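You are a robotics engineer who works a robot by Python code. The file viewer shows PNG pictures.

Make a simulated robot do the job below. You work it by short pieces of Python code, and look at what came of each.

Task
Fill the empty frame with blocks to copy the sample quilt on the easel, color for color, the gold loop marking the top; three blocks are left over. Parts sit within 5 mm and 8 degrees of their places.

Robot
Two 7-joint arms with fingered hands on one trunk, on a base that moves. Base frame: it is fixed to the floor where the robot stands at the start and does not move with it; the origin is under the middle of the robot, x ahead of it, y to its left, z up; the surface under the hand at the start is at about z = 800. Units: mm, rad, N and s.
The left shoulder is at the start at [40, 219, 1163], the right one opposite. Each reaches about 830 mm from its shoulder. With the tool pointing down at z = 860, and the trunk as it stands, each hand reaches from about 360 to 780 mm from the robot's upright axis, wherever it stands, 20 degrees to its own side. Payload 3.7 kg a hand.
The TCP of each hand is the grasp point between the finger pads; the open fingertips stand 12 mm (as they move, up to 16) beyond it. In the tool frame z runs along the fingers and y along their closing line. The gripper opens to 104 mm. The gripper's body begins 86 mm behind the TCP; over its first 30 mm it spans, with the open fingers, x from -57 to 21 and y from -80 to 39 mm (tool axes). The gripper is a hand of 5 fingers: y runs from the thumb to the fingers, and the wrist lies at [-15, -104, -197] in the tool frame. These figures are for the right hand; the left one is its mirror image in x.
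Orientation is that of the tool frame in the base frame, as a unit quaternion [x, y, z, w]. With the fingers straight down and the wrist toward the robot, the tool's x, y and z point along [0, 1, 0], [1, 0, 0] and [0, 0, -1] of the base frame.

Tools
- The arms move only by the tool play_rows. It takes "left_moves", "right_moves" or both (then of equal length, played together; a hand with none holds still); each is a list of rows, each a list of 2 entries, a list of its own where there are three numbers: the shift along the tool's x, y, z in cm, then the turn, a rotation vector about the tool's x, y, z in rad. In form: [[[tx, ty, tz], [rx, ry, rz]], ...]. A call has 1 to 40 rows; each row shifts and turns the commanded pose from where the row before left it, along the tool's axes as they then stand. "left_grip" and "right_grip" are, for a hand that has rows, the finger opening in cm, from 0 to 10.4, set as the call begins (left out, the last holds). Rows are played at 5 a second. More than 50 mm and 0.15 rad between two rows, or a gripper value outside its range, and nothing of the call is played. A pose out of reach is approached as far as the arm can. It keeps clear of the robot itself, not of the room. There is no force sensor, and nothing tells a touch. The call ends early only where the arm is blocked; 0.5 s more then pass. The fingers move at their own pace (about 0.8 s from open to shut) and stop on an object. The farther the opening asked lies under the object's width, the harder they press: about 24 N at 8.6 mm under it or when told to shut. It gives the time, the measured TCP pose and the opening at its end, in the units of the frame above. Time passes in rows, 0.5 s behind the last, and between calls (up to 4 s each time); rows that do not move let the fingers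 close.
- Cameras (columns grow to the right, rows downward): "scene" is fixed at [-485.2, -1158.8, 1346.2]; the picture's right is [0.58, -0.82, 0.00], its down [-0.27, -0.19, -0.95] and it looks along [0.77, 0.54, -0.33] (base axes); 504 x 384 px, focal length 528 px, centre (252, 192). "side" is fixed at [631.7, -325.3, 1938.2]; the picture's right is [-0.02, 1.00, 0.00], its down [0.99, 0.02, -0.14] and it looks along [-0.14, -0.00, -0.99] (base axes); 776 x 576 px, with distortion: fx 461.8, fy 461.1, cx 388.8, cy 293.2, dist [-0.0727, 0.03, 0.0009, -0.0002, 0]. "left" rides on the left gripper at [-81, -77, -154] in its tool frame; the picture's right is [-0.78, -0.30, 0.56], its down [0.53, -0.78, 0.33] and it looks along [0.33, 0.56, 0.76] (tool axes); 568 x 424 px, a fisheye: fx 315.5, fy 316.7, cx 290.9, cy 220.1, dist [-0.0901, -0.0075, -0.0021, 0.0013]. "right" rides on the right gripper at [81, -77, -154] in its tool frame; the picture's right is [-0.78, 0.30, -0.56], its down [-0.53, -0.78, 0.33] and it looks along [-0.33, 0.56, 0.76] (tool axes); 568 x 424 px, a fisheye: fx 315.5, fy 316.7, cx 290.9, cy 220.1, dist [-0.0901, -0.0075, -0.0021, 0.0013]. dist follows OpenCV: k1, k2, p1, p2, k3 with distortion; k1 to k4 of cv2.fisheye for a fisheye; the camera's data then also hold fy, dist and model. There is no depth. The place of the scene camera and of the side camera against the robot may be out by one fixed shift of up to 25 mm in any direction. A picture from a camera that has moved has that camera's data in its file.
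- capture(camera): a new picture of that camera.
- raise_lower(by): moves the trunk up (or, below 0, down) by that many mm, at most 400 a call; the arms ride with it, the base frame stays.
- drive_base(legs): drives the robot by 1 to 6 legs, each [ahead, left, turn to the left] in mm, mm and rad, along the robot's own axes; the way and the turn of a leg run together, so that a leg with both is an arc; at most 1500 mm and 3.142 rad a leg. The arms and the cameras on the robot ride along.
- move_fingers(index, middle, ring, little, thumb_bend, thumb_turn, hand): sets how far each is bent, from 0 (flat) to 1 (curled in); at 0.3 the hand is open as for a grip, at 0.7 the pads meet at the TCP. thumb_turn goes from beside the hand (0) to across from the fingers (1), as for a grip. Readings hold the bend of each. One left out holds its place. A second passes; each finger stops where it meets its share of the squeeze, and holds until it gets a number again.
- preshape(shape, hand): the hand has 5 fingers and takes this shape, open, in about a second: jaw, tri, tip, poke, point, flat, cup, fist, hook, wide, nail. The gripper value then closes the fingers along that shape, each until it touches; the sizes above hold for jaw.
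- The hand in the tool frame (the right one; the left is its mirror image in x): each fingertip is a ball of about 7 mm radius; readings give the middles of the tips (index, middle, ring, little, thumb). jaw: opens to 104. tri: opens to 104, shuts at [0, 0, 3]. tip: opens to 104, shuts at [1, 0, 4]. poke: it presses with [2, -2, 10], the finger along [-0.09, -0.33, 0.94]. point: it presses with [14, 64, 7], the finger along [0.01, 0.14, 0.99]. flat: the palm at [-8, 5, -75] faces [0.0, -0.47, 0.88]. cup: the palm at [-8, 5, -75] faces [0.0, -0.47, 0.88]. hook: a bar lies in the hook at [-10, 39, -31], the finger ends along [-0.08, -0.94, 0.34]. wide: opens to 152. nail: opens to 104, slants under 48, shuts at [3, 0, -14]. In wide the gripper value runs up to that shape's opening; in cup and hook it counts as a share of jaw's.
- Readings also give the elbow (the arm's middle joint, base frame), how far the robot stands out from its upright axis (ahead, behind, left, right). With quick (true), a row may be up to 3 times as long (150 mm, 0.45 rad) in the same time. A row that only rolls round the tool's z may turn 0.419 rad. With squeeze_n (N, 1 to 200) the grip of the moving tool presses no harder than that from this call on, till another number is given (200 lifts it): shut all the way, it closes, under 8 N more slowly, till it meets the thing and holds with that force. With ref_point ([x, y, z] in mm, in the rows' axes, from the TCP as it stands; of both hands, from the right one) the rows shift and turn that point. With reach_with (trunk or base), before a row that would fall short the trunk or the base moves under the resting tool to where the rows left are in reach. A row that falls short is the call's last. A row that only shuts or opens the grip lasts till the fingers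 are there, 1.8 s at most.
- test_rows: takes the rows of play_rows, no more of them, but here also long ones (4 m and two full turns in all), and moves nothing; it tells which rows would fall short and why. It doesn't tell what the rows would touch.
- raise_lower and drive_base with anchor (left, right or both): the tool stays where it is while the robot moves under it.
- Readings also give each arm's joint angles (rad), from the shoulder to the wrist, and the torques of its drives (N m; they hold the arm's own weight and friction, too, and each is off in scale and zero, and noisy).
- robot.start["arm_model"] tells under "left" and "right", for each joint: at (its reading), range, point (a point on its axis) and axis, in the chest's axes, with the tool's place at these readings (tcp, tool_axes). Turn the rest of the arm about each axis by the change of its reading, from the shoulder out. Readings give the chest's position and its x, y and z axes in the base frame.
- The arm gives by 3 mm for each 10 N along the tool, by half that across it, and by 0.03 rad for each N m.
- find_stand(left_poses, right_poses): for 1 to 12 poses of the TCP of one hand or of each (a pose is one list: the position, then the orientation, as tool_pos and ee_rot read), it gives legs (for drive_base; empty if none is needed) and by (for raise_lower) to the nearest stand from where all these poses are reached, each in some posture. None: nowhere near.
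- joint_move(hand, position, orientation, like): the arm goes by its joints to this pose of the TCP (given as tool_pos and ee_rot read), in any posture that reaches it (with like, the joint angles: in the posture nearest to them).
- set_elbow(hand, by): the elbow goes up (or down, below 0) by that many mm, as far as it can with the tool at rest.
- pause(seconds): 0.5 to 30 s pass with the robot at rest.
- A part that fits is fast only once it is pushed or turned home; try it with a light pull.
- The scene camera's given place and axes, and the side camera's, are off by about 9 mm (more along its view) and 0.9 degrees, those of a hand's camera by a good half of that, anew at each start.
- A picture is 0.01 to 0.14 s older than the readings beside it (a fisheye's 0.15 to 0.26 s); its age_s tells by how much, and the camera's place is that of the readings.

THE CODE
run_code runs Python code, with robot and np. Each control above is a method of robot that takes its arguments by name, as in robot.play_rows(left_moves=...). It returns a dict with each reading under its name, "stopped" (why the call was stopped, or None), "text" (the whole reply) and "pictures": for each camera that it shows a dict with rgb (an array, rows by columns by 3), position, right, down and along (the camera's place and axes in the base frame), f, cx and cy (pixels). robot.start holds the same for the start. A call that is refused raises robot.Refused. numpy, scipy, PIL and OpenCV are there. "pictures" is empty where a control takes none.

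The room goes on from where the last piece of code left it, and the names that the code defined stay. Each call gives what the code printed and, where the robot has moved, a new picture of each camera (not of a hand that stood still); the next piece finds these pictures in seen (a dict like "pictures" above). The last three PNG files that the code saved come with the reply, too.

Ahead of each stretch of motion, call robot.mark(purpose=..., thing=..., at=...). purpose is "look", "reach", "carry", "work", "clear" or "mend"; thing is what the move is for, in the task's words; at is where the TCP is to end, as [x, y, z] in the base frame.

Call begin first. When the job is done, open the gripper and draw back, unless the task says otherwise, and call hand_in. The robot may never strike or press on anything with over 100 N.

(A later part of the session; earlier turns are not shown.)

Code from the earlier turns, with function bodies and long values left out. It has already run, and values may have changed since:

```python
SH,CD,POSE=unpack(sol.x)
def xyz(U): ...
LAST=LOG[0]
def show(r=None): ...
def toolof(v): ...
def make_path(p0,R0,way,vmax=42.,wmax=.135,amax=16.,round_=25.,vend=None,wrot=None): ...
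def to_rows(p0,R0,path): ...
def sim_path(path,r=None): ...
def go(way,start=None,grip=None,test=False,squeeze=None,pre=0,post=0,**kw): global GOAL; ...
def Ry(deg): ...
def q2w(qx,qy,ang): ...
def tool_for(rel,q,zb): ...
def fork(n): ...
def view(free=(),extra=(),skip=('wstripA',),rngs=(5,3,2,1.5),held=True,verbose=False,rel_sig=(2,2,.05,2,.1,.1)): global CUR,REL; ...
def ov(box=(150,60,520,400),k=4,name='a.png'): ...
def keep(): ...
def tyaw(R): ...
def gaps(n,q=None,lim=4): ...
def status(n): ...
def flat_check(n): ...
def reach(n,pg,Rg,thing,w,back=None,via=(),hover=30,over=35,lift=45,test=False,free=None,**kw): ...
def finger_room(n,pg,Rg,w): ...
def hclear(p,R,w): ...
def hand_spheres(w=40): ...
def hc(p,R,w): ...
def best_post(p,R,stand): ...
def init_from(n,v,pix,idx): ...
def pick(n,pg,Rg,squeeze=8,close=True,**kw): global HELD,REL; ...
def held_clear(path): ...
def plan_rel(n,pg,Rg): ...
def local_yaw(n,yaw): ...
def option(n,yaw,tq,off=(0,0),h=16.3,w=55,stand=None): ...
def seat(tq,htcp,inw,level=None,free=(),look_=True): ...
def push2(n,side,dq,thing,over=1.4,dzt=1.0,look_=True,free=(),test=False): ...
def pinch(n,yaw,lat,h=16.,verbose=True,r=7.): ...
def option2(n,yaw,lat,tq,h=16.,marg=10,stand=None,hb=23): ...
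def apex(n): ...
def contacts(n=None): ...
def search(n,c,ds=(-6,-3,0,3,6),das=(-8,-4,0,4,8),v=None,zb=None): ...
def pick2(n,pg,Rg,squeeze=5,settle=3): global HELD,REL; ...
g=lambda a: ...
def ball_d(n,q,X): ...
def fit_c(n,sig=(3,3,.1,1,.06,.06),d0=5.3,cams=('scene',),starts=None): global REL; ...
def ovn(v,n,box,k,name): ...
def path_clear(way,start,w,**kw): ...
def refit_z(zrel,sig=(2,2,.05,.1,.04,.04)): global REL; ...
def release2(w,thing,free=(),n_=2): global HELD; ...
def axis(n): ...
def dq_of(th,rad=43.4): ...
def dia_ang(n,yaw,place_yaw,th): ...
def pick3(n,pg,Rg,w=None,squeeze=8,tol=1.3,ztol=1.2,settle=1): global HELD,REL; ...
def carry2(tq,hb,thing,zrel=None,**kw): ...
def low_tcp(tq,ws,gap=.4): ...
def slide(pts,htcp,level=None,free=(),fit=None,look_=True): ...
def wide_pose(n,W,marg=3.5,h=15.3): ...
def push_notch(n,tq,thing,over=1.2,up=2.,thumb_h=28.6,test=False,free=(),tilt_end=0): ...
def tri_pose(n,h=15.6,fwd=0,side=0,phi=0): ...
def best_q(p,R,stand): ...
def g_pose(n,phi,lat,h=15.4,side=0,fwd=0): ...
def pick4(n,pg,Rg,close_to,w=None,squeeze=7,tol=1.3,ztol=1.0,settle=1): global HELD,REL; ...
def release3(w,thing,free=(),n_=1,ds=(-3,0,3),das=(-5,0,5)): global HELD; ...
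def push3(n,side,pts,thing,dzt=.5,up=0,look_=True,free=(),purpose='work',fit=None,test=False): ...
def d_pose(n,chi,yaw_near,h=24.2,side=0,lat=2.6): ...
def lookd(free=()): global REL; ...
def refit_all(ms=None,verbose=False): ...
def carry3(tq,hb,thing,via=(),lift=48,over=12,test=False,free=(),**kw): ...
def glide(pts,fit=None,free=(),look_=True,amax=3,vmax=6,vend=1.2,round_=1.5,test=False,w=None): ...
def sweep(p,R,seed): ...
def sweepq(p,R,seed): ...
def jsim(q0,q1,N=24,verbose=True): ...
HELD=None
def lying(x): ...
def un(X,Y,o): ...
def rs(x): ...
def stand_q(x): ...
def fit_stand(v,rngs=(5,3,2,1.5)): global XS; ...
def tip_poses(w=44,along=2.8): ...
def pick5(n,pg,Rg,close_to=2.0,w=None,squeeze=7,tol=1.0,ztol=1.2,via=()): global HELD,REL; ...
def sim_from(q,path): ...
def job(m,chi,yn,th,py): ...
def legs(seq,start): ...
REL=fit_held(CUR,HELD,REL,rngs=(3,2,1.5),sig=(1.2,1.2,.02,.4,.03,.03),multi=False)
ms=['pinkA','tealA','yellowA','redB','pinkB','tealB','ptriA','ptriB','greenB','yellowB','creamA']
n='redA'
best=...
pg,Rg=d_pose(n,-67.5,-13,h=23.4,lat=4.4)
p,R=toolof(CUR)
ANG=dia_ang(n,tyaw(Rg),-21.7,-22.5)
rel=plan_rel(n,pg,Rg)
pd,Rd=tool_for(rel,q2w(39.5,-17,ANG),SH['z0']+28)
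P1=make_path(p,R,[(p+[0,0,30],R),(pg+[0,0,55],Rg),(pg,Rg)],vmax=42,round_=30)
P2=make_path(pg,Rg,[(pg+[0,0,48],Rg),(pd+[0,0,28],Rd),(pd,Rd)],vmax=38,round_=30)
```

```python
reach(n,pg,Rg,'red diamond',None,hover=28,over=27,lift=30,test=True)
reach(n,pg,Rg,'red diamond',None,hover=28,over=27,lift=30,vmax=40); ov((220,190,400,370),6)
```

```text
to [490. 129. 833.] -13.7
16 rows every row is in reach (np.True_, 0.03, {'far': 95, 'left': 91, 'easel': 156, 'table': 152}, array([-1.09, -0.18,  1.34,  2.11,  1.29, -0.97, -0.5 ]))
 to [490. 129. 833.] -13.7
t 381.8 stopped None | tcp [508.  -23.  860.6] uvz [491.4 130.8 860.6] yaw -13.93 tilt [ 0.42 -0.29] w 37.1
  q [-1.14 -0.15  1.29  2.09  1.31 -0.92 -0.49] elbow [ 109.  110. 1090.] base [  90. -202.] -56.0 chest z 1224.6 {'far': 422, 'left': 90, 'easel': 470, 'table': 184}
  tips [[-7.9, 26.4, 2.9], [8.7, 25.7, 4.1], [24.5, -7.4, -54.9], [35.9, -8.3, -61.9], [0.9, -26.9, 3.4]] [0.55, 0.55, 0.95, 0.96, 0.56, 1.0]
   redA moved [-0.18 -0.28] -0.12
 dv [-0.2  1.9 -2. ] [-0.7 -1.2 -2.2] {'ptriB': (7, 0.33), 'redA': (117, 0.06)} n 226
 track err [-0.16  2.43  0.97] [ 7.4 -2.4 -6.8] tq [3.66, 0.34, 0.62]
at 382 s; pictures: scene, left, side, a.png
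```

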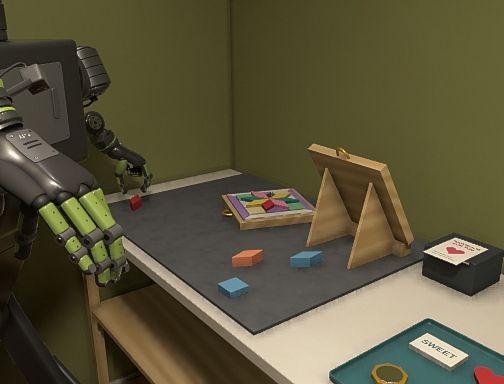

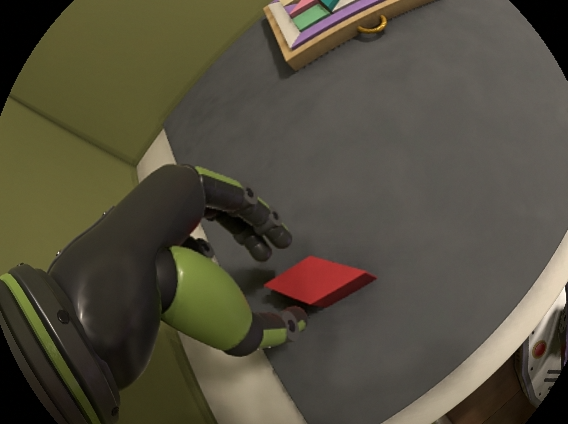

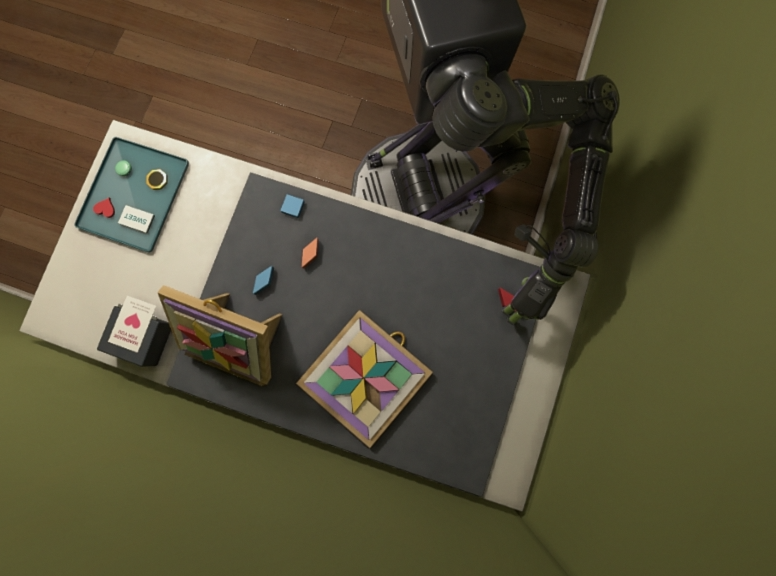

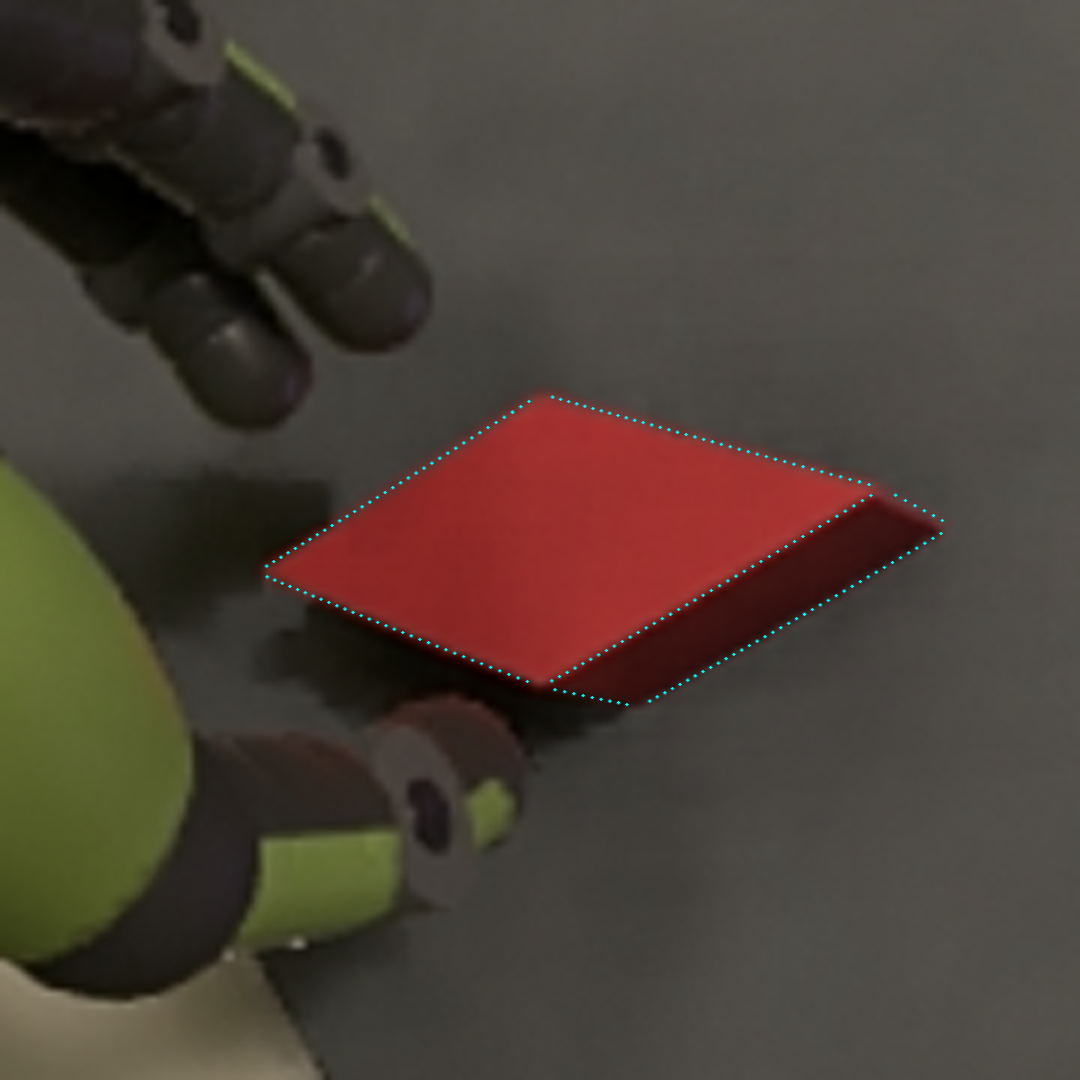

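```python
keep(); pg,Rg=d_pose(n,-67.5,-13,h=23.5,lat=4.4)
pick5(n,pg,Rg,w=4.4); show(); ov((220,190,400,370),6)
```

```text
redA yaw -13.8 lat 4.4 w 31.7 [('idx', 'y22.9 e3 ends 2/43 ang -0'), ('mid', 'y22.9 e3 ends 20/25 ang -0'), ('th', 'y-22.9 e1 ends 2/43 ang -0')]
   redA moved [-0.63  0.05] 0.12
 dv [ 0.4  0.4 -0.4] [0.8 0.  1.2] {'pinkA': (1, 0.67), 'redA': (119, 0.05)} n 172
 track err [ 1.39 -2.19 -0.19] [-7.  -2.1  5.3] tq [3.77, 0.52, 0.47]
 off in tool axes [-1.15  2.32  0.19] rel before [-3.41 -2.53 23.31]
 corrected
 dv [ 0.6  0.2 -0.6] [1.3 1.1 1.9] {} n 45
 search 0.84 [0.84, 0.84, 0.84, 0.84, 0.84]
   redA moved [-0.17  0.04] 0.04
 dv [ 0.5  0.4 -0.7] [ 1.2 -0.1  2.7] {'redA': (91, 0.06)} n 136
 track err [-0.08 -0.22 -0.56] [-0.8  1.2  6.8] tq [3.64, 0.44, 0.68]
 width 26.1 tips [[-9.0, 20.1, 4.2], [7.1, 20.0, 3.7], [0.4, -23.4, 3.3]] [0.6, 0.6, 1.0, 1.0, 0.59, 1.0] rel [-4.79 -1.31 22.95] axis 23.5
   ['idx e3 d5.6 ends 3/42 below top 4.7', 'mid e3 d5.2 ends 19/26 below top 4.3', 'th e1 d6.3 ends 2/43 below top 3.8']
t 385.5 stopped None | tcp [507.6 -25.2 832.1] uvz [491.7 128.6 832.1] yaw -13.58 tilt [-0.1  -0.06] w 26.1
  q [-1.16 -0.13  1.19  2.04  1.3  -0.81 -0.49] elbow [ 116.  117. 1092.] base [  90. -202.] -56.0 chest z 1224.1 {'far': 420, 'left': 91, 'easel': 470, 'table': 163}
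  tips [[-9.0, 20.1, 4.2], [7.1, 20.0, 3.7], [25.6, -7.3, -62.8], [35.7, -7.4, -67.8], [0.4, -23.4, 3.3]] [0.6, 0.6, 1.0, 1.0, 0.59, 1.0]
at 386 s; pictures: scene, left, side, a.png
```

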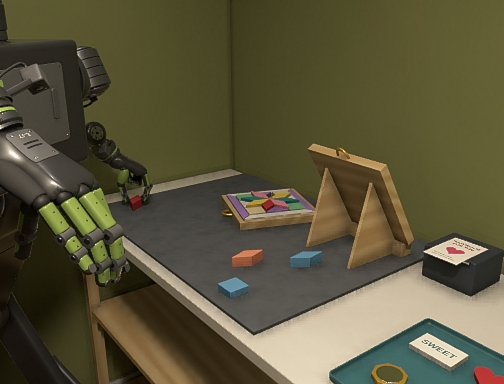

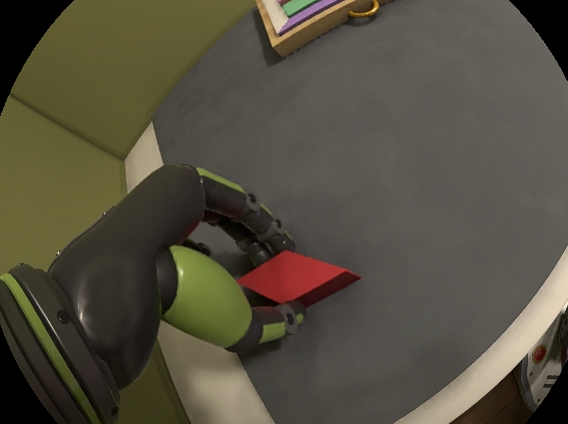

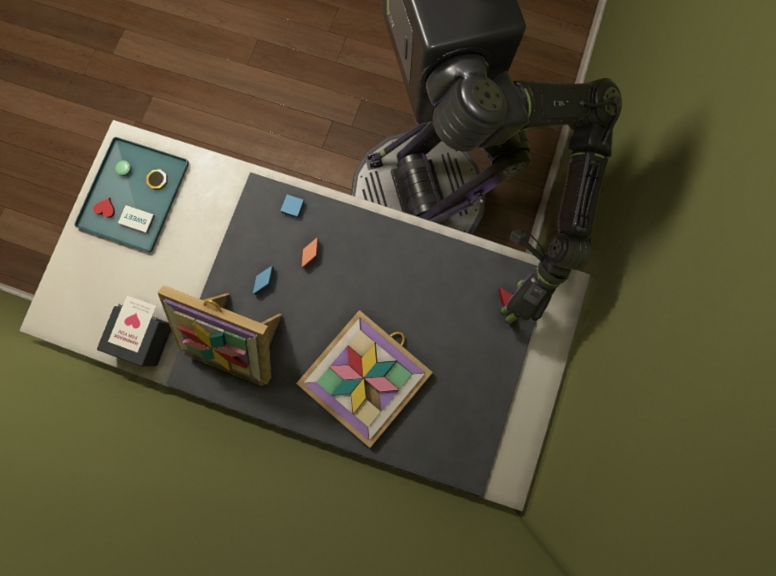

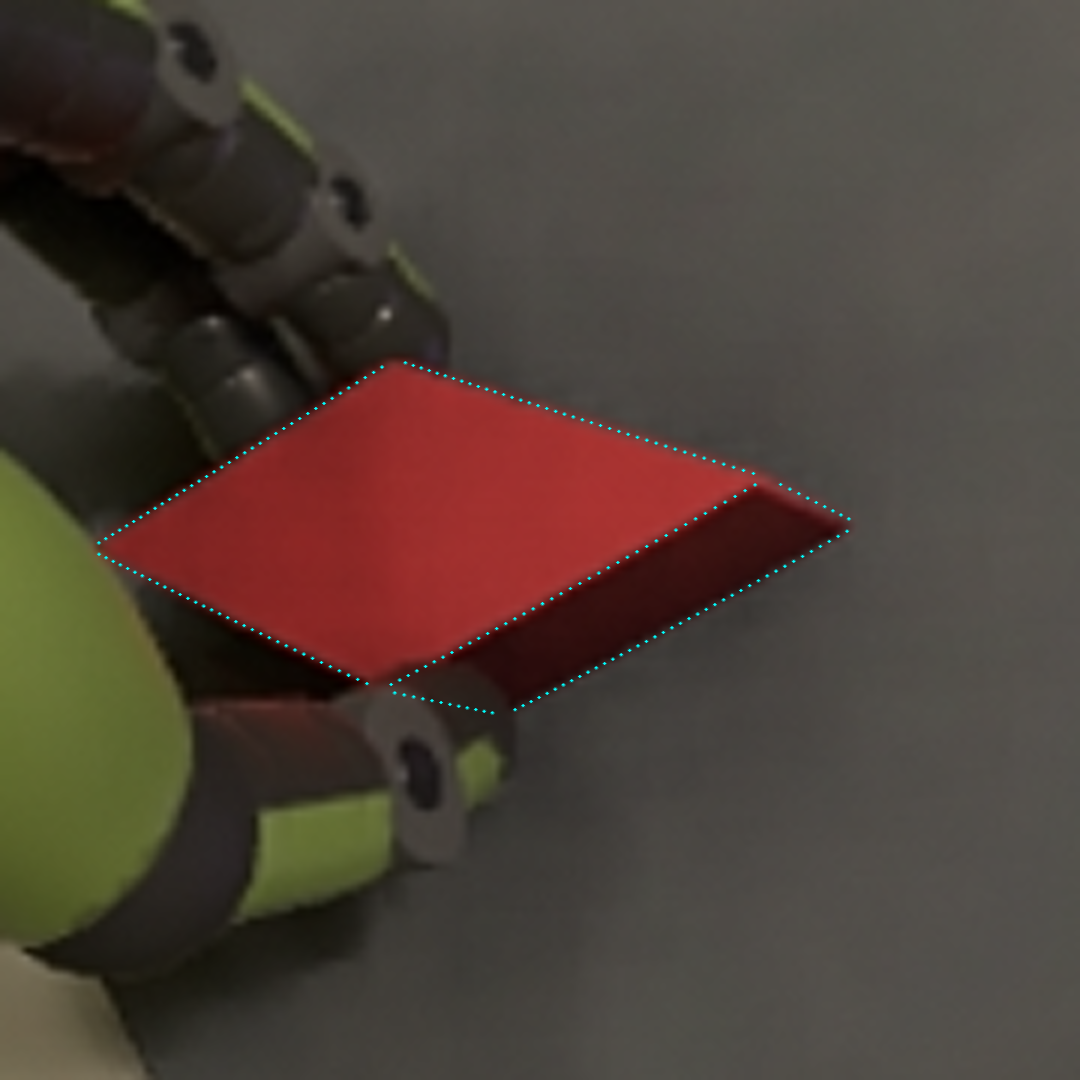

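```python
keep(); ANG=dia_ang(n,tyaw(toolof(CUR)[1]),-21.7,-22.5); print(ANG)
carry3((43.5,-18.2,ANG),45,'red diamond',lift=48,vmax=36,amax=8,test=True)
carry3((43.5,-18.2,ANG),45,'red diamond',lift=48,vmax=36,amax=8); print(LAST['left_width'],REL[1].round(2)); ov((210,190,410,380),6)
```

```text
-22.5
 to [ 807. -110.  878.] -20.6 clear (170, 108, 14)
18 rows every row is in reach (np.True_, 0.03, {'far': 106, 'left': 95, 'easel': 169, 'table': 121}, array([-0.4 ,  0.86,  0.7 ,  1.61,  0.78, -1.12,  0.23]))
 to [ 807. -110.  878.] -20.6 clear (170, 108, 14)
t 390.3 stopped None | tcp [ 735.7 -348.9  876.5] uvz [ 806.6 -111.5  876.5] yaw -21.16 tilt [-0.21 -0.36] w 25.3
  q [-0.33  0.79  0.74  1.61  0.74 -1.18  0.14] elbow [ 454.   62. 1017.] base [  90. -202.] -56.0 chest z 1223.1 {'far': 107, 'left': 182, 'easel': 172, 'table': 115}
  tips [[-9.0, 20.1, 4.2], [7.1, 20.0, 3.7], [25.4, -3.4, -65.5], [36.5, -5.2, -70.8], [0.8, -22.5, 2.6]] [0.6, 0.59, 1.0, 1.0, 0.59, 1.0]
 dv [ 0.1 -0.3  1.5] [ 0.3 -1.2  1.5] {'greenA': (43, 0.21), 'wstripA': (16, 0.26), 'ptriB': (11, 0.52), 'creamB': (6, 0.28), 'wtriA': (31, 0.35)} n 974
 held moved xyz [-0.31 -0.28 -0.07] yaw,tilt deg [-1.07 -0.61  0.73] score [0.76] n 89 med 0.08 [] sd z,yaw 0.14 0.15
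 track err [-0.19 -2.12 -2.51] [  1.6   4.1 -11.2] tq [5.23, -0.02, 0.63]
  redA quilt [ 41.31 -19.18 -24.21] bottom 42.43 tilt [-0.03  1.09] {'pinkA': 2.44, 'wstripA': 0.66, 'ptriB': 1.89, 'yellowB': -0.06, 'creamB': -2.01}
  tcp height 65.4
   ['idx e3 d5.8 ends 4/41 below top 4.8', 'mid e3 d5.1 ends 20/25 below top 4.3', 'th e1 d5.4 ends 1/44 below top 3.0']
25.3 [-5.19 -1.37 23.02]
at 390 s; pictures: scene, left, side, a.png
```

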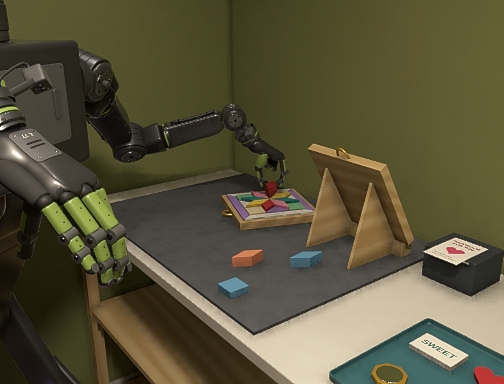

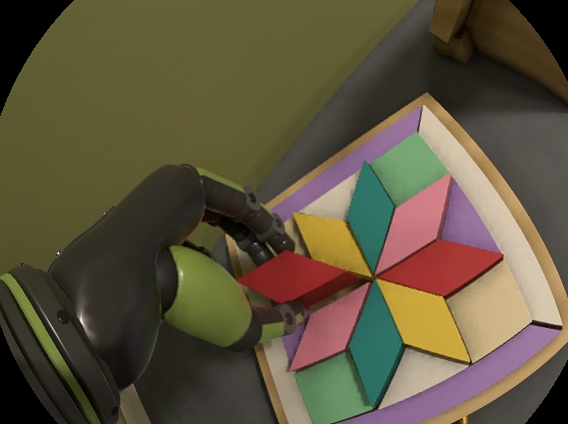

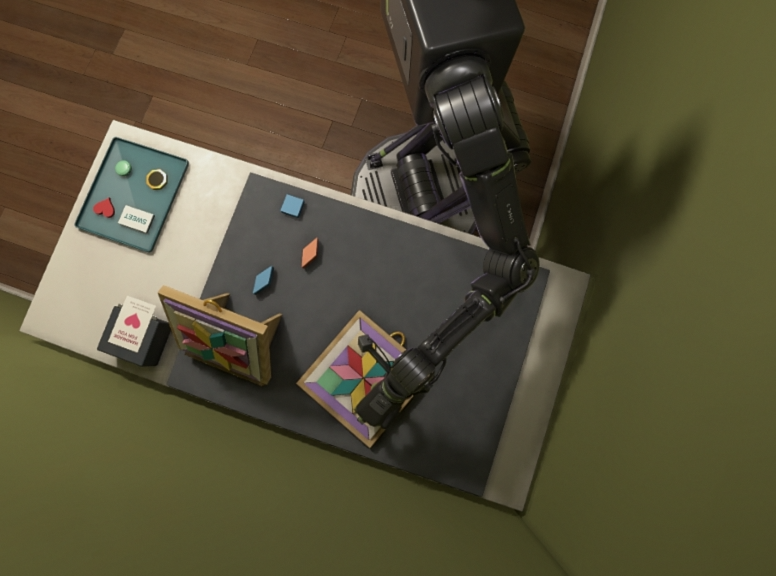

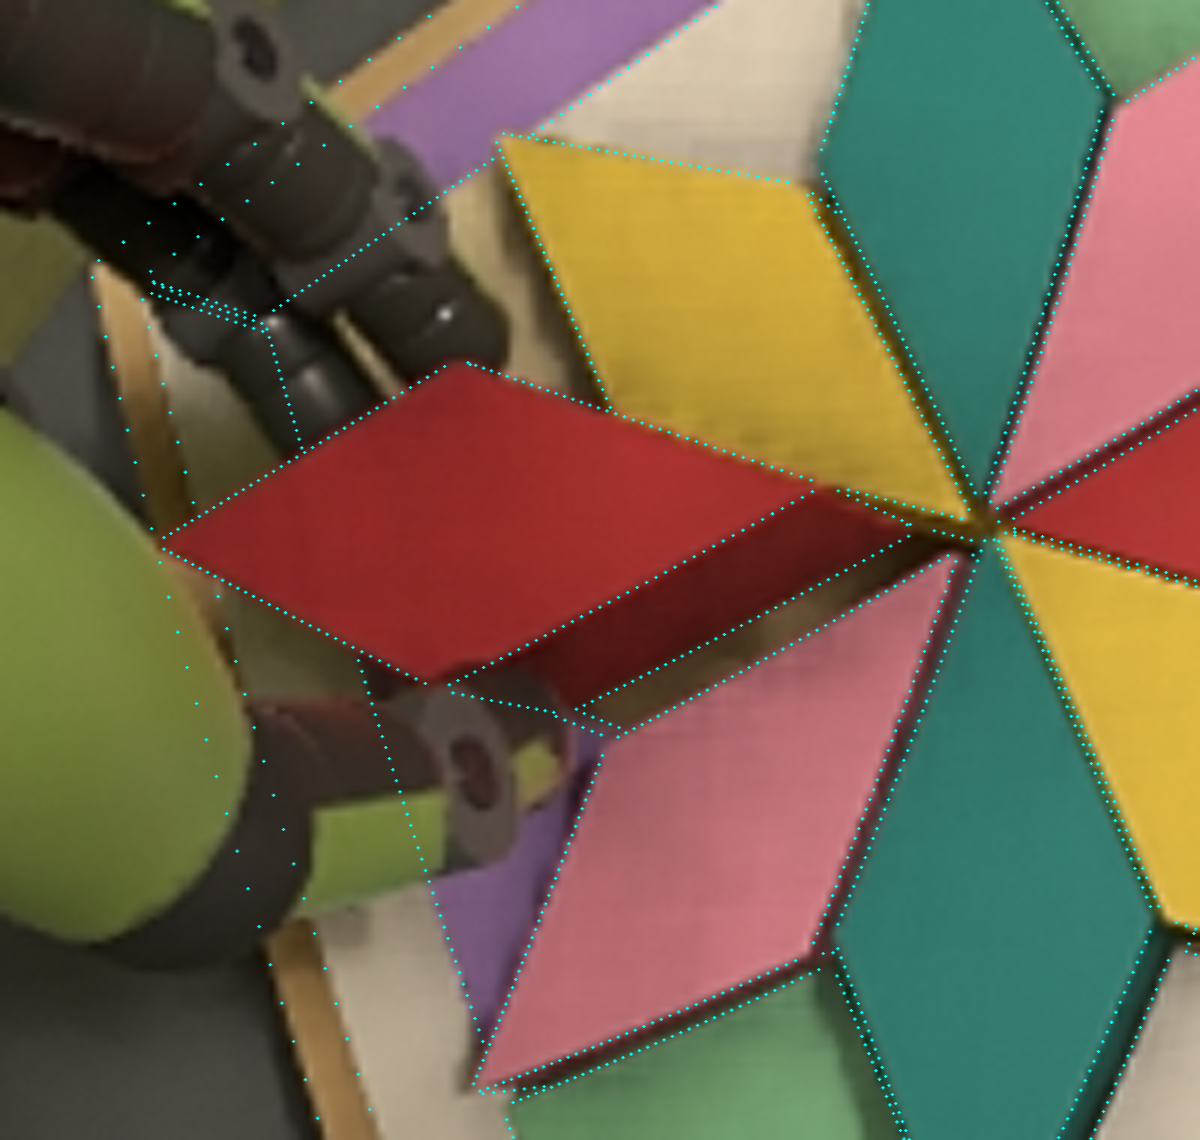

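```python
keep(); low_tcp((40.2,-16.7,ANG),(28,38))
glide([(43.8,-18.2,ANG,41.8),(43.6,-18.1,ANG,35.2),(40.4,-16.75,ANG,33.6)],vend=1.0); print(REL[1].round(2)); ov((210,190,410,380),6)
```

```text
lowest tcp 50.7 drop 12.4 {'thN/pinkA28': 0.3, 'thN/pinkA38': 0.3}
   (43.8, -18.2, -22.5, 41.8) tcp 64.9 {'pinkA': 2.6, 'wstripA': -2.31, 'ptriB': -0.37, 'yellowB': 2.47, 'creamB': 0.07} {}
   (43.6, -18.1, -22.5, 35.2) tcp 58.3 {'pinkA': 2.5, 'wstripA': -2.11, 'ptriB': -0.3, 'yellowB': 2.4, 'creamB': 0.17} {}
   (40.4, -16.75, -22.5, 33.6) tcp 56.7 {'pinkA': 1.14, 'wstripA': 1.09, 'ptriB': 0.99, 'yellowB': 1.09, 'creamB': 1.52} {}
  rows 6
 dv [-0.3 -0.2 -0.4] [ 1.5 -1.7 -1.2] {'pinkA': (62, 1.07), 'greenB': (42, 0.26), 'ptriB': (4, 0.58), 'pstripB': (33, 0.25), 'creamB': (6, 0.32), 'wtriA': (30, 0.41), 'tealB': (41, 0.21)} n 1018
 held moved xyz [-0.25 -0.25 -0.02] yaw,tilt deg [ 1.17 -0.31  0.22] score [0.87] n 62 med 0.11 [] sd z,yaw 0.15 0.16
 track err [-1.27  0.88  0.79] [-0.3  5.2  2.3] tq [5.17, -0.18, 0.69]
  redA quilt [ 39.84 -15.08 -21.2 ] bottom 34.39 tilt [-0.03  0.61] {'pinkA': -0.5, 'tealA': 2.2, 'wstripA': 1.3, 'ptriB': -0.47, 'yellowA': 3.51, 'yellowB': 2.01, 'creamB': 3.13, 'pinkB': 3.73}
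  tcp height 57.5
[-5.54 -1.43 23.04]
at 392 s; pictures: scene, left, side, a.png
```

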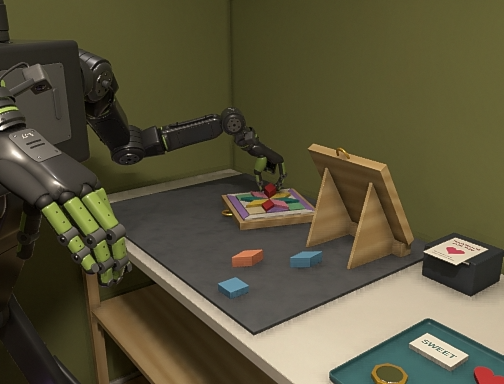

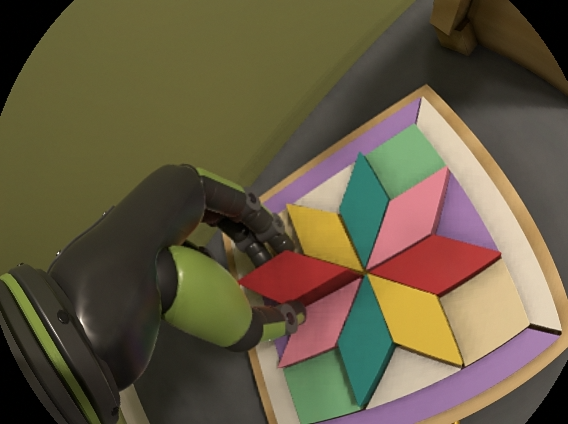

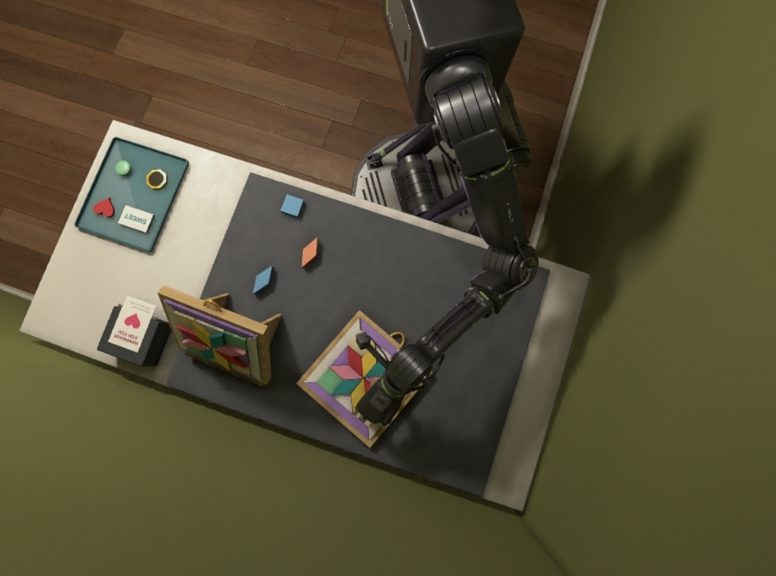

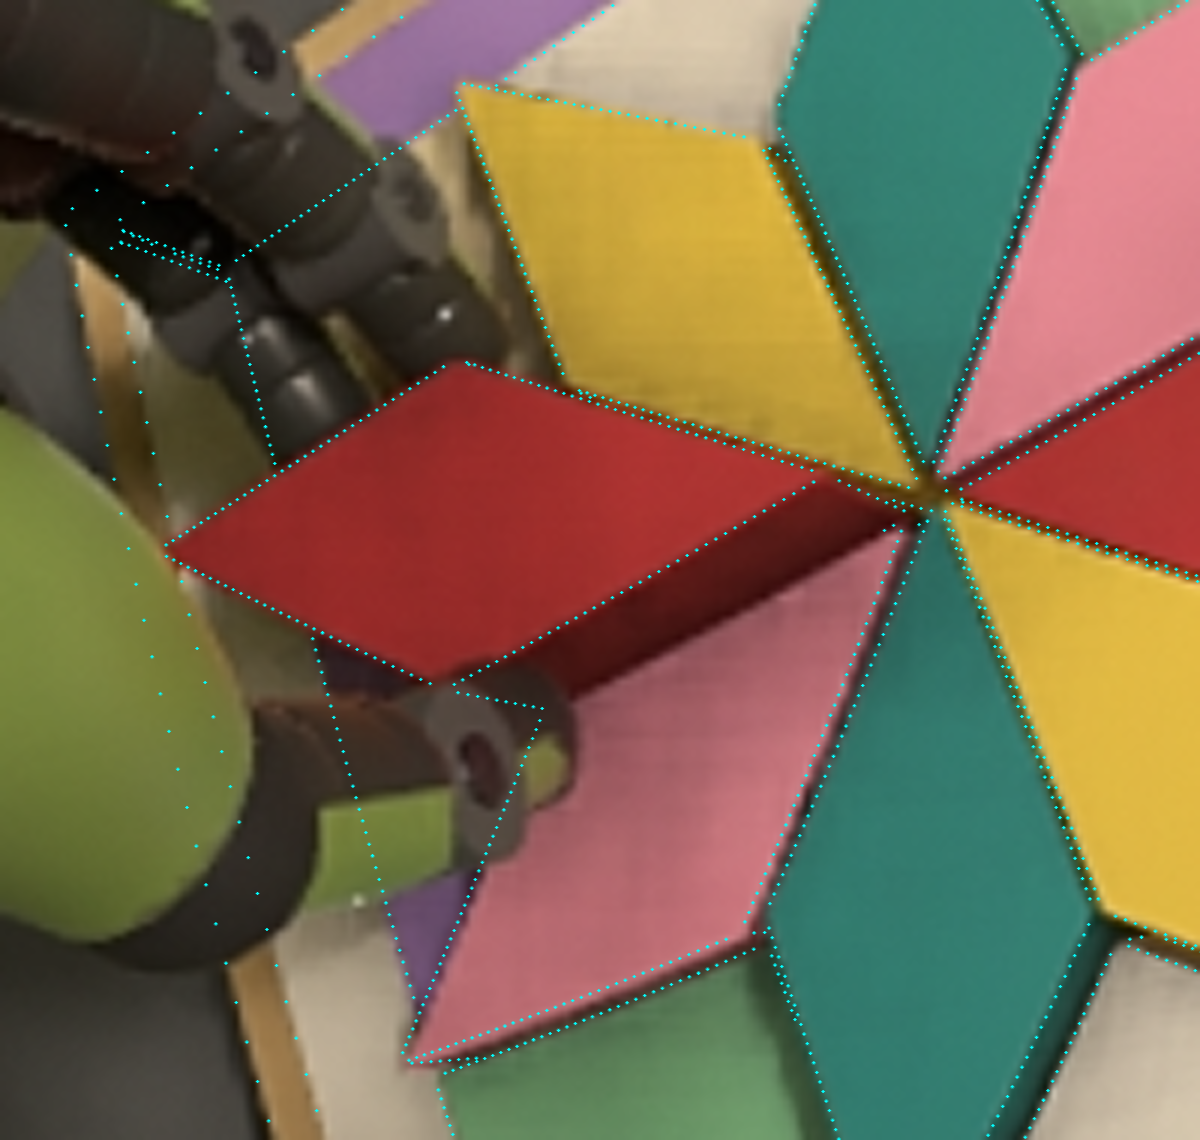

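```python
print(HELD,n,ANG,REL)
print(status(n))
```

```text
redA redA -22.5 (array([[ 0.917,  0.398,  0.022],
       [ 0.398, -0.917,  0.002],
       [ 0.021,  0.006, -1.   ]]), array([-5.545, -1.428, 23.042]))
  redA quilt [ 39.84 -15.08 -21.2 ] bottom 34.39 tilt [-0.03  0.61] {'pinkA': -0.5, 'tealA': 2.2, 'wstripA': 1.3, 'ptriB': -0.47, 'yellowA': 3.51, 'yellowB': 2.01, 'creamB': 3.13, 'pinkB': 3.73}
None
at 392 s; pictures: none, as the robot has not moved
```

```python
keep()
for q in [(39.7,-16.6,-22.5),(40.2,-16.7,-22.5),(39.8,-16.4,-22.0),(39.5,-16.3,-22.0)]:
    print(q,gaps(n,q2w(*q)))
pd,Rd=tool_for(REL,q2w(39.8,-16.6,-22.5),SH['z0']+28.3)
robot.mark(purpose='carry',thing='red diamond',at=[*pd.round()])
glide([(39.7,-16.6,ANG,33.6)])
for m in ('pinkA','yellowB','ptriB','creamB'): status(m)
```

```text
(39.7, -16.6, -22.5) {'pinkA': 0.99, 'tealA': 2.8, 'wstripA': 1.79, 'ptriB': 1.38, 'yellowA': 3.84, 'yellowB': 0.7, 'creamB': 1.67, 'pinkB': 3.73}
(40.2, -16.7, -22.5) {'pinkA': 1.09, 'tealA': 3.23, 'wstripA': 1.29, 'ptriB': 1.1, 'yellowB': 0.98, 'creamB': 1.57}
(39.8, -16.4, -22.0) {'pinkA': 0.9, 'tealA': 2.88, 'wstripA': 1.55, 'ptriB': 1.03, 'yellowA': 3.84, 'yellowB': 0.96, 'creamB': 1.91, 'tealB': 3.95, 'pinkB': 3.67}
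(39.5, -16.3, -22.0) {'pinkA': 0.8, 'tealA': 2.59, 'wstripA': 1.85, 'ptriB': 1.17, 'yellowA': 3.52, 'yellowB': 0.82, 'creamB': 2.01, 'tealB': 3.73, 'pinkB': 3.4}
   (39.7, -16.6, -22.5, 33.6) tcp 56.8 {'pinkA': 0.99, 'tealA': 2.8, 'wstripA': 1.79, 'ptriB': 1.38, 'yellowB': 0.7, 'creamB': 1.67} {}
  rows 3
 dv [ 0.4  0.2 -0.2] [ 1.8 -0.1 -1. ] {'pinkA': (88, 1.15), 'greenB': (39, 0.32), 'tealA': (79, 0.22), 'ptriB': (6, 0.48), 'pstripB': (33, 0.35), 'creamB': (4, 0.39), 'wtriA': (30, 0.46)} n 1033
 held moved xyz [0.57 0.12 0.07] yaw,tilt deg [ 0.41  0.86 -1.2 ] score [0.8] n 64 med 0.22 [] sd z,yaw 0.15 0.18
 track err [-0.55  0.09  0.38] [ 4.  -2.1  0.7] tq [4.88, 0.01, 0.72]
  redA quilt [ 39.98 -16.47 -22.05] bottom 34.03 tilt [ 0.32 -1.68] {'pinkA': 0.98, 'tealA': 3.04, 'wstripA': 1.38, 'ptriB': 0.98, 'yellowB': 1.03, 'creamB': 1.84, 'pinkB': 3.86}
  tcp height 57.1
  pinkA quilt [39.96 16.24 22.72] bottom 15.17 tilt None {'greenB': 0.82, 'tealA': 1.76, 'wstripA': 1.64, 'ptriB': 1.16, 'yellowB': 3.0}
  yellowB quilt [ 16.18 -39.18 -65.71] bottom 15.17 tilt None {'pinkA': 3.0, 'pstripA': 2.89, 'tealA': 1.69, 'yellowA': 2.2, 'redB': 3.01, 'creamB': 0.11, 'wtriA': 0.62, 'tealB': 1.32, 'pinkB': 1.36}
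  ptriB quilt [68.74 -0.1  90.25] bottom 15.17 tilt None {'pinkA': 1.16, 'greenB': 2.3, 'wstripA': 0.34, 'creamB': 2.68}
  creamB quilt [ 55.83 -56.71   0.12] bottom 15.17 tilt None {'pstripA': 0.53, 'wstripA': 1.31, 'ptriB': 2.68, 'yellowB': 0.11, 'wtriA': 0.3}
at 393 s; pictures: scene, side
```

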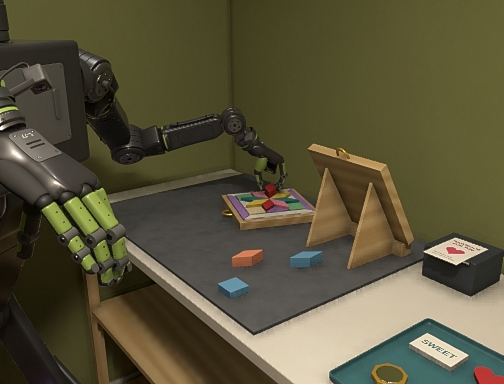

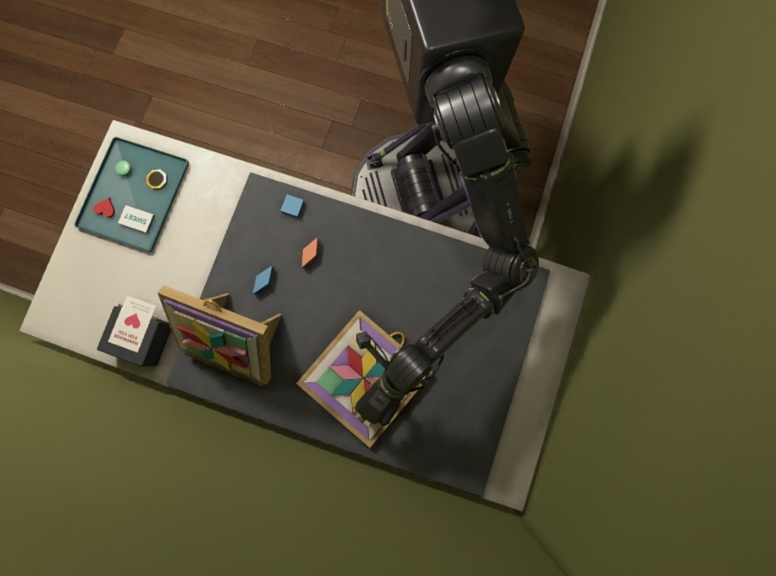

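```python
keep()
glide([(40.0,-16.6,-22.3,28.3)])
for m in ('pinkA','yellowB','ptriB','creamB'): status(m)
show()
```

```text
(40.0, -16.6, -22.3, 28.3) tcp 51.3 {'pinkA': 1.12, 'wstripA': 1.43, 'ptriB': 1.19, 'yellowB': 0.93, 'creamB': 1.74} {'idx/yellowB': 2.2, 'thumb/pinkA': 2.2, 'idxN/yellowB': 1.9, 'thN/pinkA': 1.2}
  rows 4
 dv [ 0.5 -0.6  0.3] [ 0.2 -2.4 -0.6] {'pinkA': (81, 1.05), 'greenB': (37, 0.33), 'tealA': (78, 0.23), 'wstripA': (15, 0.21), 'ptriB': (4, 0.6), 'pstripB': (32, 0.32), 'creamB': (7, 0.39), 'wtriA': (30, 0.39), 'tealB': (42, 0.24)} n 1005
 held moved xyz [0.09 0.36 0.04] yaw,tilt deg [ 0.45  1.14 -0.61] score [0.79] n 65 med 0.23 [] sd z,yaw 0.15 0.19
 track err [-0.04 -0.32  0.1 ] [-1.7 -6.9 -3.9] tq [5.53, 0.03, 0.63]
  redA quilt [ 40.14 -16.75 -22.07] bottom 28.42 tilt [ 0.43 -1.39] {'pinkA': 1.26, 'tealA': 3.34, 'wstripA': 1.23, 'ptriB': 1.08, 'yellowB': 0.94, 'creamB': 1.57, 'pinkB': 3.99}
  tcp height 51.4
  pinkA quilt [39.96 16.24 22.72] bottom 15.17 tilt None {'greenB': 0.82, 'tealA': 1.76, 'wstripA': 1.64, 'ptriB': 1.16, 'yellowB': 3.0}
  yellowB quilt [ 16.18 -39.18 -65.71] bottom 15.17 tilt None {'pinkA': 3.0, 'pstripA': 2.89, 'tealA': 1.69, 'yellowA': 2.2, 'redB': 3.01, 'creamB': 0.11, 'wtriA': 0.62, 'tealB': 1.32, 'pinkB': 1.36}
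  ptriB quilt [68.74 -0.1  90.25] bottom 15.17 tilt None {'pinkA': 1.16, 'greenB': 2.3, 'wstripA': 0.34, 'creamB': 2.68}
  creamB quilt [ 55.83 -56.71   0.12] bottom 15.17 tilt None {'pstripA': 0.53, 'wstripA': 1.31, 'ptriB': 2.68, 'yellowB': 0.11, 'wtriA': 0.3}
t 394.6 stopped None | tcp [ 732.4 -347.9  860.7] uvz [ 803.1 -111.6  860.7] yaw -21.06 tilt [0. 0.] w 27.1
  q [-0.33  0.77  0.72  1.6   0.72 -1.14  0.14] elbow [ 450.   67. 1013.] base [  90. -202.] -56.0 chest z 1223.1 {'far': 109, 'left': 184, 'easel': 172, 'table': 109}
  tips [[-9.0, 20.1, 4.2], [9.8, 19.7, 4.2], [25.4, -3.4, -65.5], [36.5, -5.2, -70.8], [0.2, -23.5, 2.6]] [0.6, 0.6, 1.0, 1.0, 0.58, 1.0]
at 395 s; pictures: scene, left, side
```

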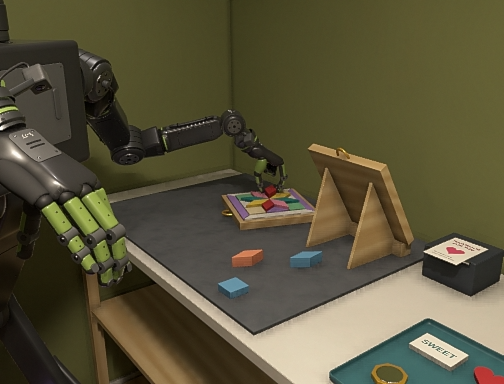

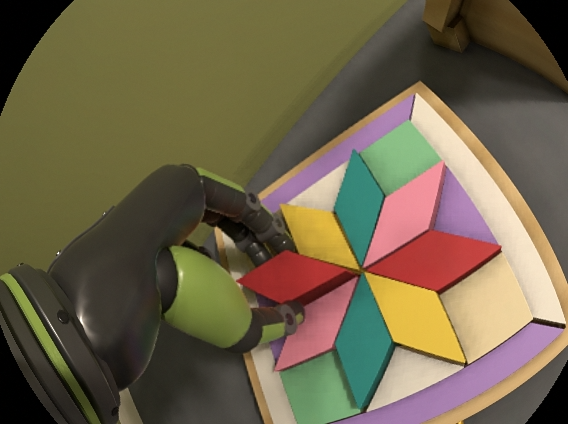

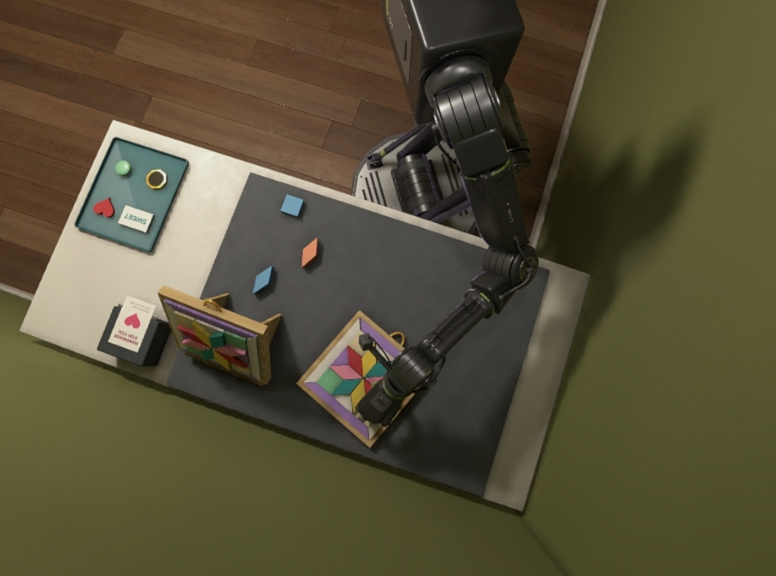

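```python
keep()
release3(3.8,'red diamond',n_=2,ds=(-4,-2,0,2,4),das=(-4,0,4))
print(flat_check(n))
show()
```

```text
dv [ 0.4 -0.2  0.2] [-0.2 -2.2 -0.3] {'pinkA': (80, 1.05), 'pstripA': (32, 0.21), 'greenA': (44, 0.25), 'greenB': (38, 0.35), 'tealA': (79, 0.23), 'wstripA': (17, 0.24), 'ptriB': (4, 0.53), 'pstripB': (32, 0.33), 'creamB': (11, 0.47), 'wtriA': (30, 0.35), 'tealB': (42, 0.21)} n 1024
 search 0.92 [0.92, 0.92, 0.92, 0.92, 0.92]
   redA moved [-0.03 -0.05] 0.05
 dv [ 0.4 -0.2  0.2] [-0.2 -2.1 -0.4] {'pinkA': (81, 1.06), 'greenA': (44, 0.25), 'greenB': (38, 0.36), 'tealA': (78, 0.24), 'wstripA': (17, 0.24), 'ptriB': (4, 0.52), 'pstripB': (32, 0.33), 'redA': (66, 0.09), 'creamB': (10, 0.42), 'wtriA': (30, 0.36), 'tealB': (42, 0.21)} n 1073
  redA quilt [ 41.19 -17.94 -21.89] bottom 15.17 tilt None {'pinkA': 2.44, 'wstripA': 0.13, 'ptriB': 1.08, 'yellowB': 0.84, 'creamB': 0.35}
 held moved xyz [ 1.03  0.17 -1.14] yaw,tilt deg [ 0.14  0.16 -0.65] score [0.94, 0.94, 0.94, 0.89, 0.89, 0.89, 0.92] n 93 med 0.12 [] sd z,yaw 0.68 0.2
  redA quilt [ 41.97 -18.63 -21.75] bottom 14.04 tilt [-0.18 -0.64] {'pinkA': 3.13, 'wstripA': -0.68, 'ptriB': 0.94, 'yellowB': 0.9, 'creamB': -0.35}
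(np.float64(-1.1385220509024467), np.float64(0.6655947162997041))
t 396.1 stopped None | tcp [ 732.3 -348.   860.6] uvz [ 803.1 -111.7  860.6] yaw -21.06 tilt [0. 0.] w 38.0
  q [-0.33  0.77  0.72  1.6   0.72 -1.14  0.14] elbow [ 450.   67. 1013.] base [  90. -202.] -56.0 chest z 1223.1 {'far': 109, 'left': 184, 'easel': 172, 'table': 109}
  tips [[-8.5, 25.8, 4.1], [8.8, 25.4, 3.9], [25.5, -7.2, -56.7], [37.2, -7.0, -64.0], [0.9, -26.9, 2.8]] [0.55, 0.55, 0.96, 0.97, 0.55, 1.0]
at 396 s; pictures: scene, left, side
```

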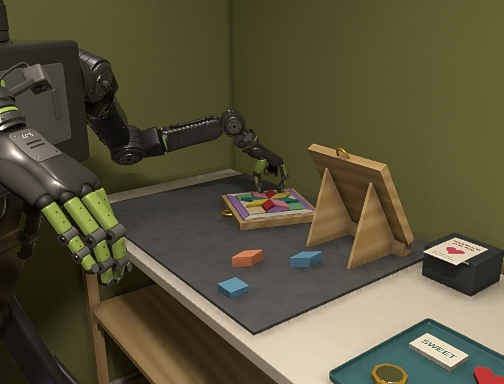

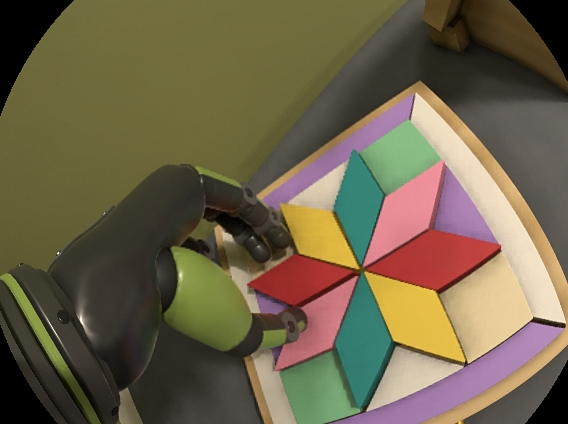

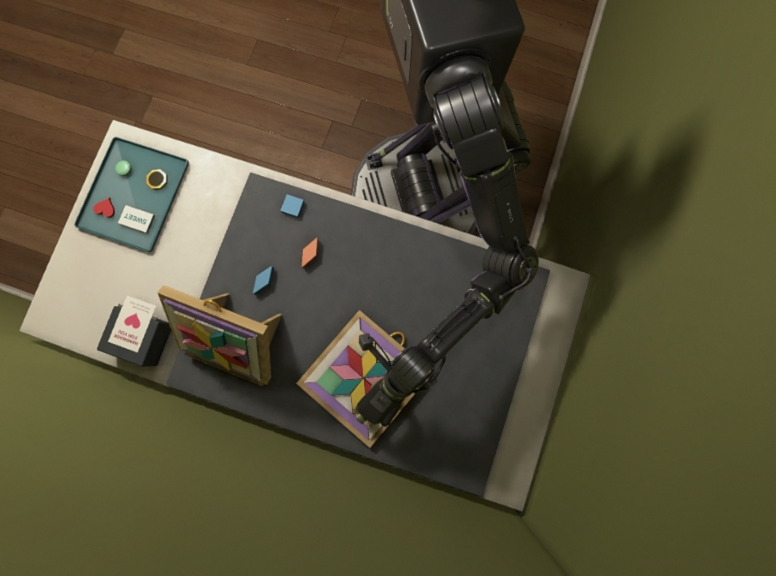

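```python
p,R=toolof(CUR); z0=SH['z0']
for uv,h,yw in [((620,-40),170,-21),((600,-30),180,-25),((610,0),170,-30)]:
    pe=xyz([uv[0],uv[1],z0+h]); Re=Ry(yw)
    way=[(p+[0,0,60],R),(pe,Re)]
    print(uv,h,yw,pe.round(),path_clear(way,(p,R),38))
    go(way,start=(p,R),test=True)
    # camera view of the frame corners
    C=pe+Re@np.array([-81,-77,-154.]); rt=Re@np.array([-.78,-.30,.56]); dn=Re@np.array([.53,-.78,.33]); al=Re@np.array([.33,.56,.76])
    for a,b in [(1,1),(1,-1),(-1,-1),(-1,1),(0,0)]:
        X=np.r_[q2w(100*a,100*b,0)[:2],z0+30]-C; x,y,z=X@rt,X@dn,X@al; r_=np.hypot(x,y); th=np.arctan2(r_,z); td=th*(1-.0901*th**2-.0075*th**4)
        print('    ',(a,b),round(290.9+315.5*td*x/r_),round(220.1+316.7*td*y/r_),end='')
    print()
```

```text
(620, -40) 170 -21 [ 579. -225.  980.] (169, 110, 9)
9 rows every row is in reach (np.True_, 0.14, {'far': 109, 'left': 127, 'easel': 168, 'table': 107}, array([-0.71,  0.43,  1.34,  2.37,  0.97, -1.58,  0.16]))
     (1, 1) 301 260     (1, -1) 260 147     (-1, -1) 367 71     (-1, 1) 451 164     (0, 0) 340 151
(600, -30) 180 -25 [ 563. -209.  990.] (169, 110, 10)
10 rows every row is in reach (np.True_, 0.12, {'far': 109, 'left': 123, 'easel': 168, 'table': 109}, array([-0.75,  0.39,  1.43,  2.4 ,  1.09, -1.6 ,  0.07]))
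     (1, 1) 298 251     (1, -1) 253 150     (-1, -1) 350 72     (-1, 1) 433 151     (0, 0) 329 148
(610, 0) 170 -30 [ 582. -183.  980.] (169, 110, 10)
10 rows every row is in reach (np.True_, 0.25, {'far': 109, 'left': 117, 'easel': 168, 'table': 111}, array([-0.78,  0.37,  1.48,  2.27,  1.18, -1.54, -0.14]))
     (1, 1) 308 239     (1, -1) 251 145     (-1, -1) 344 63     (-1, 1) 436 127     (0, 0) 330 134
at 396 s; pictures: scene, side
```

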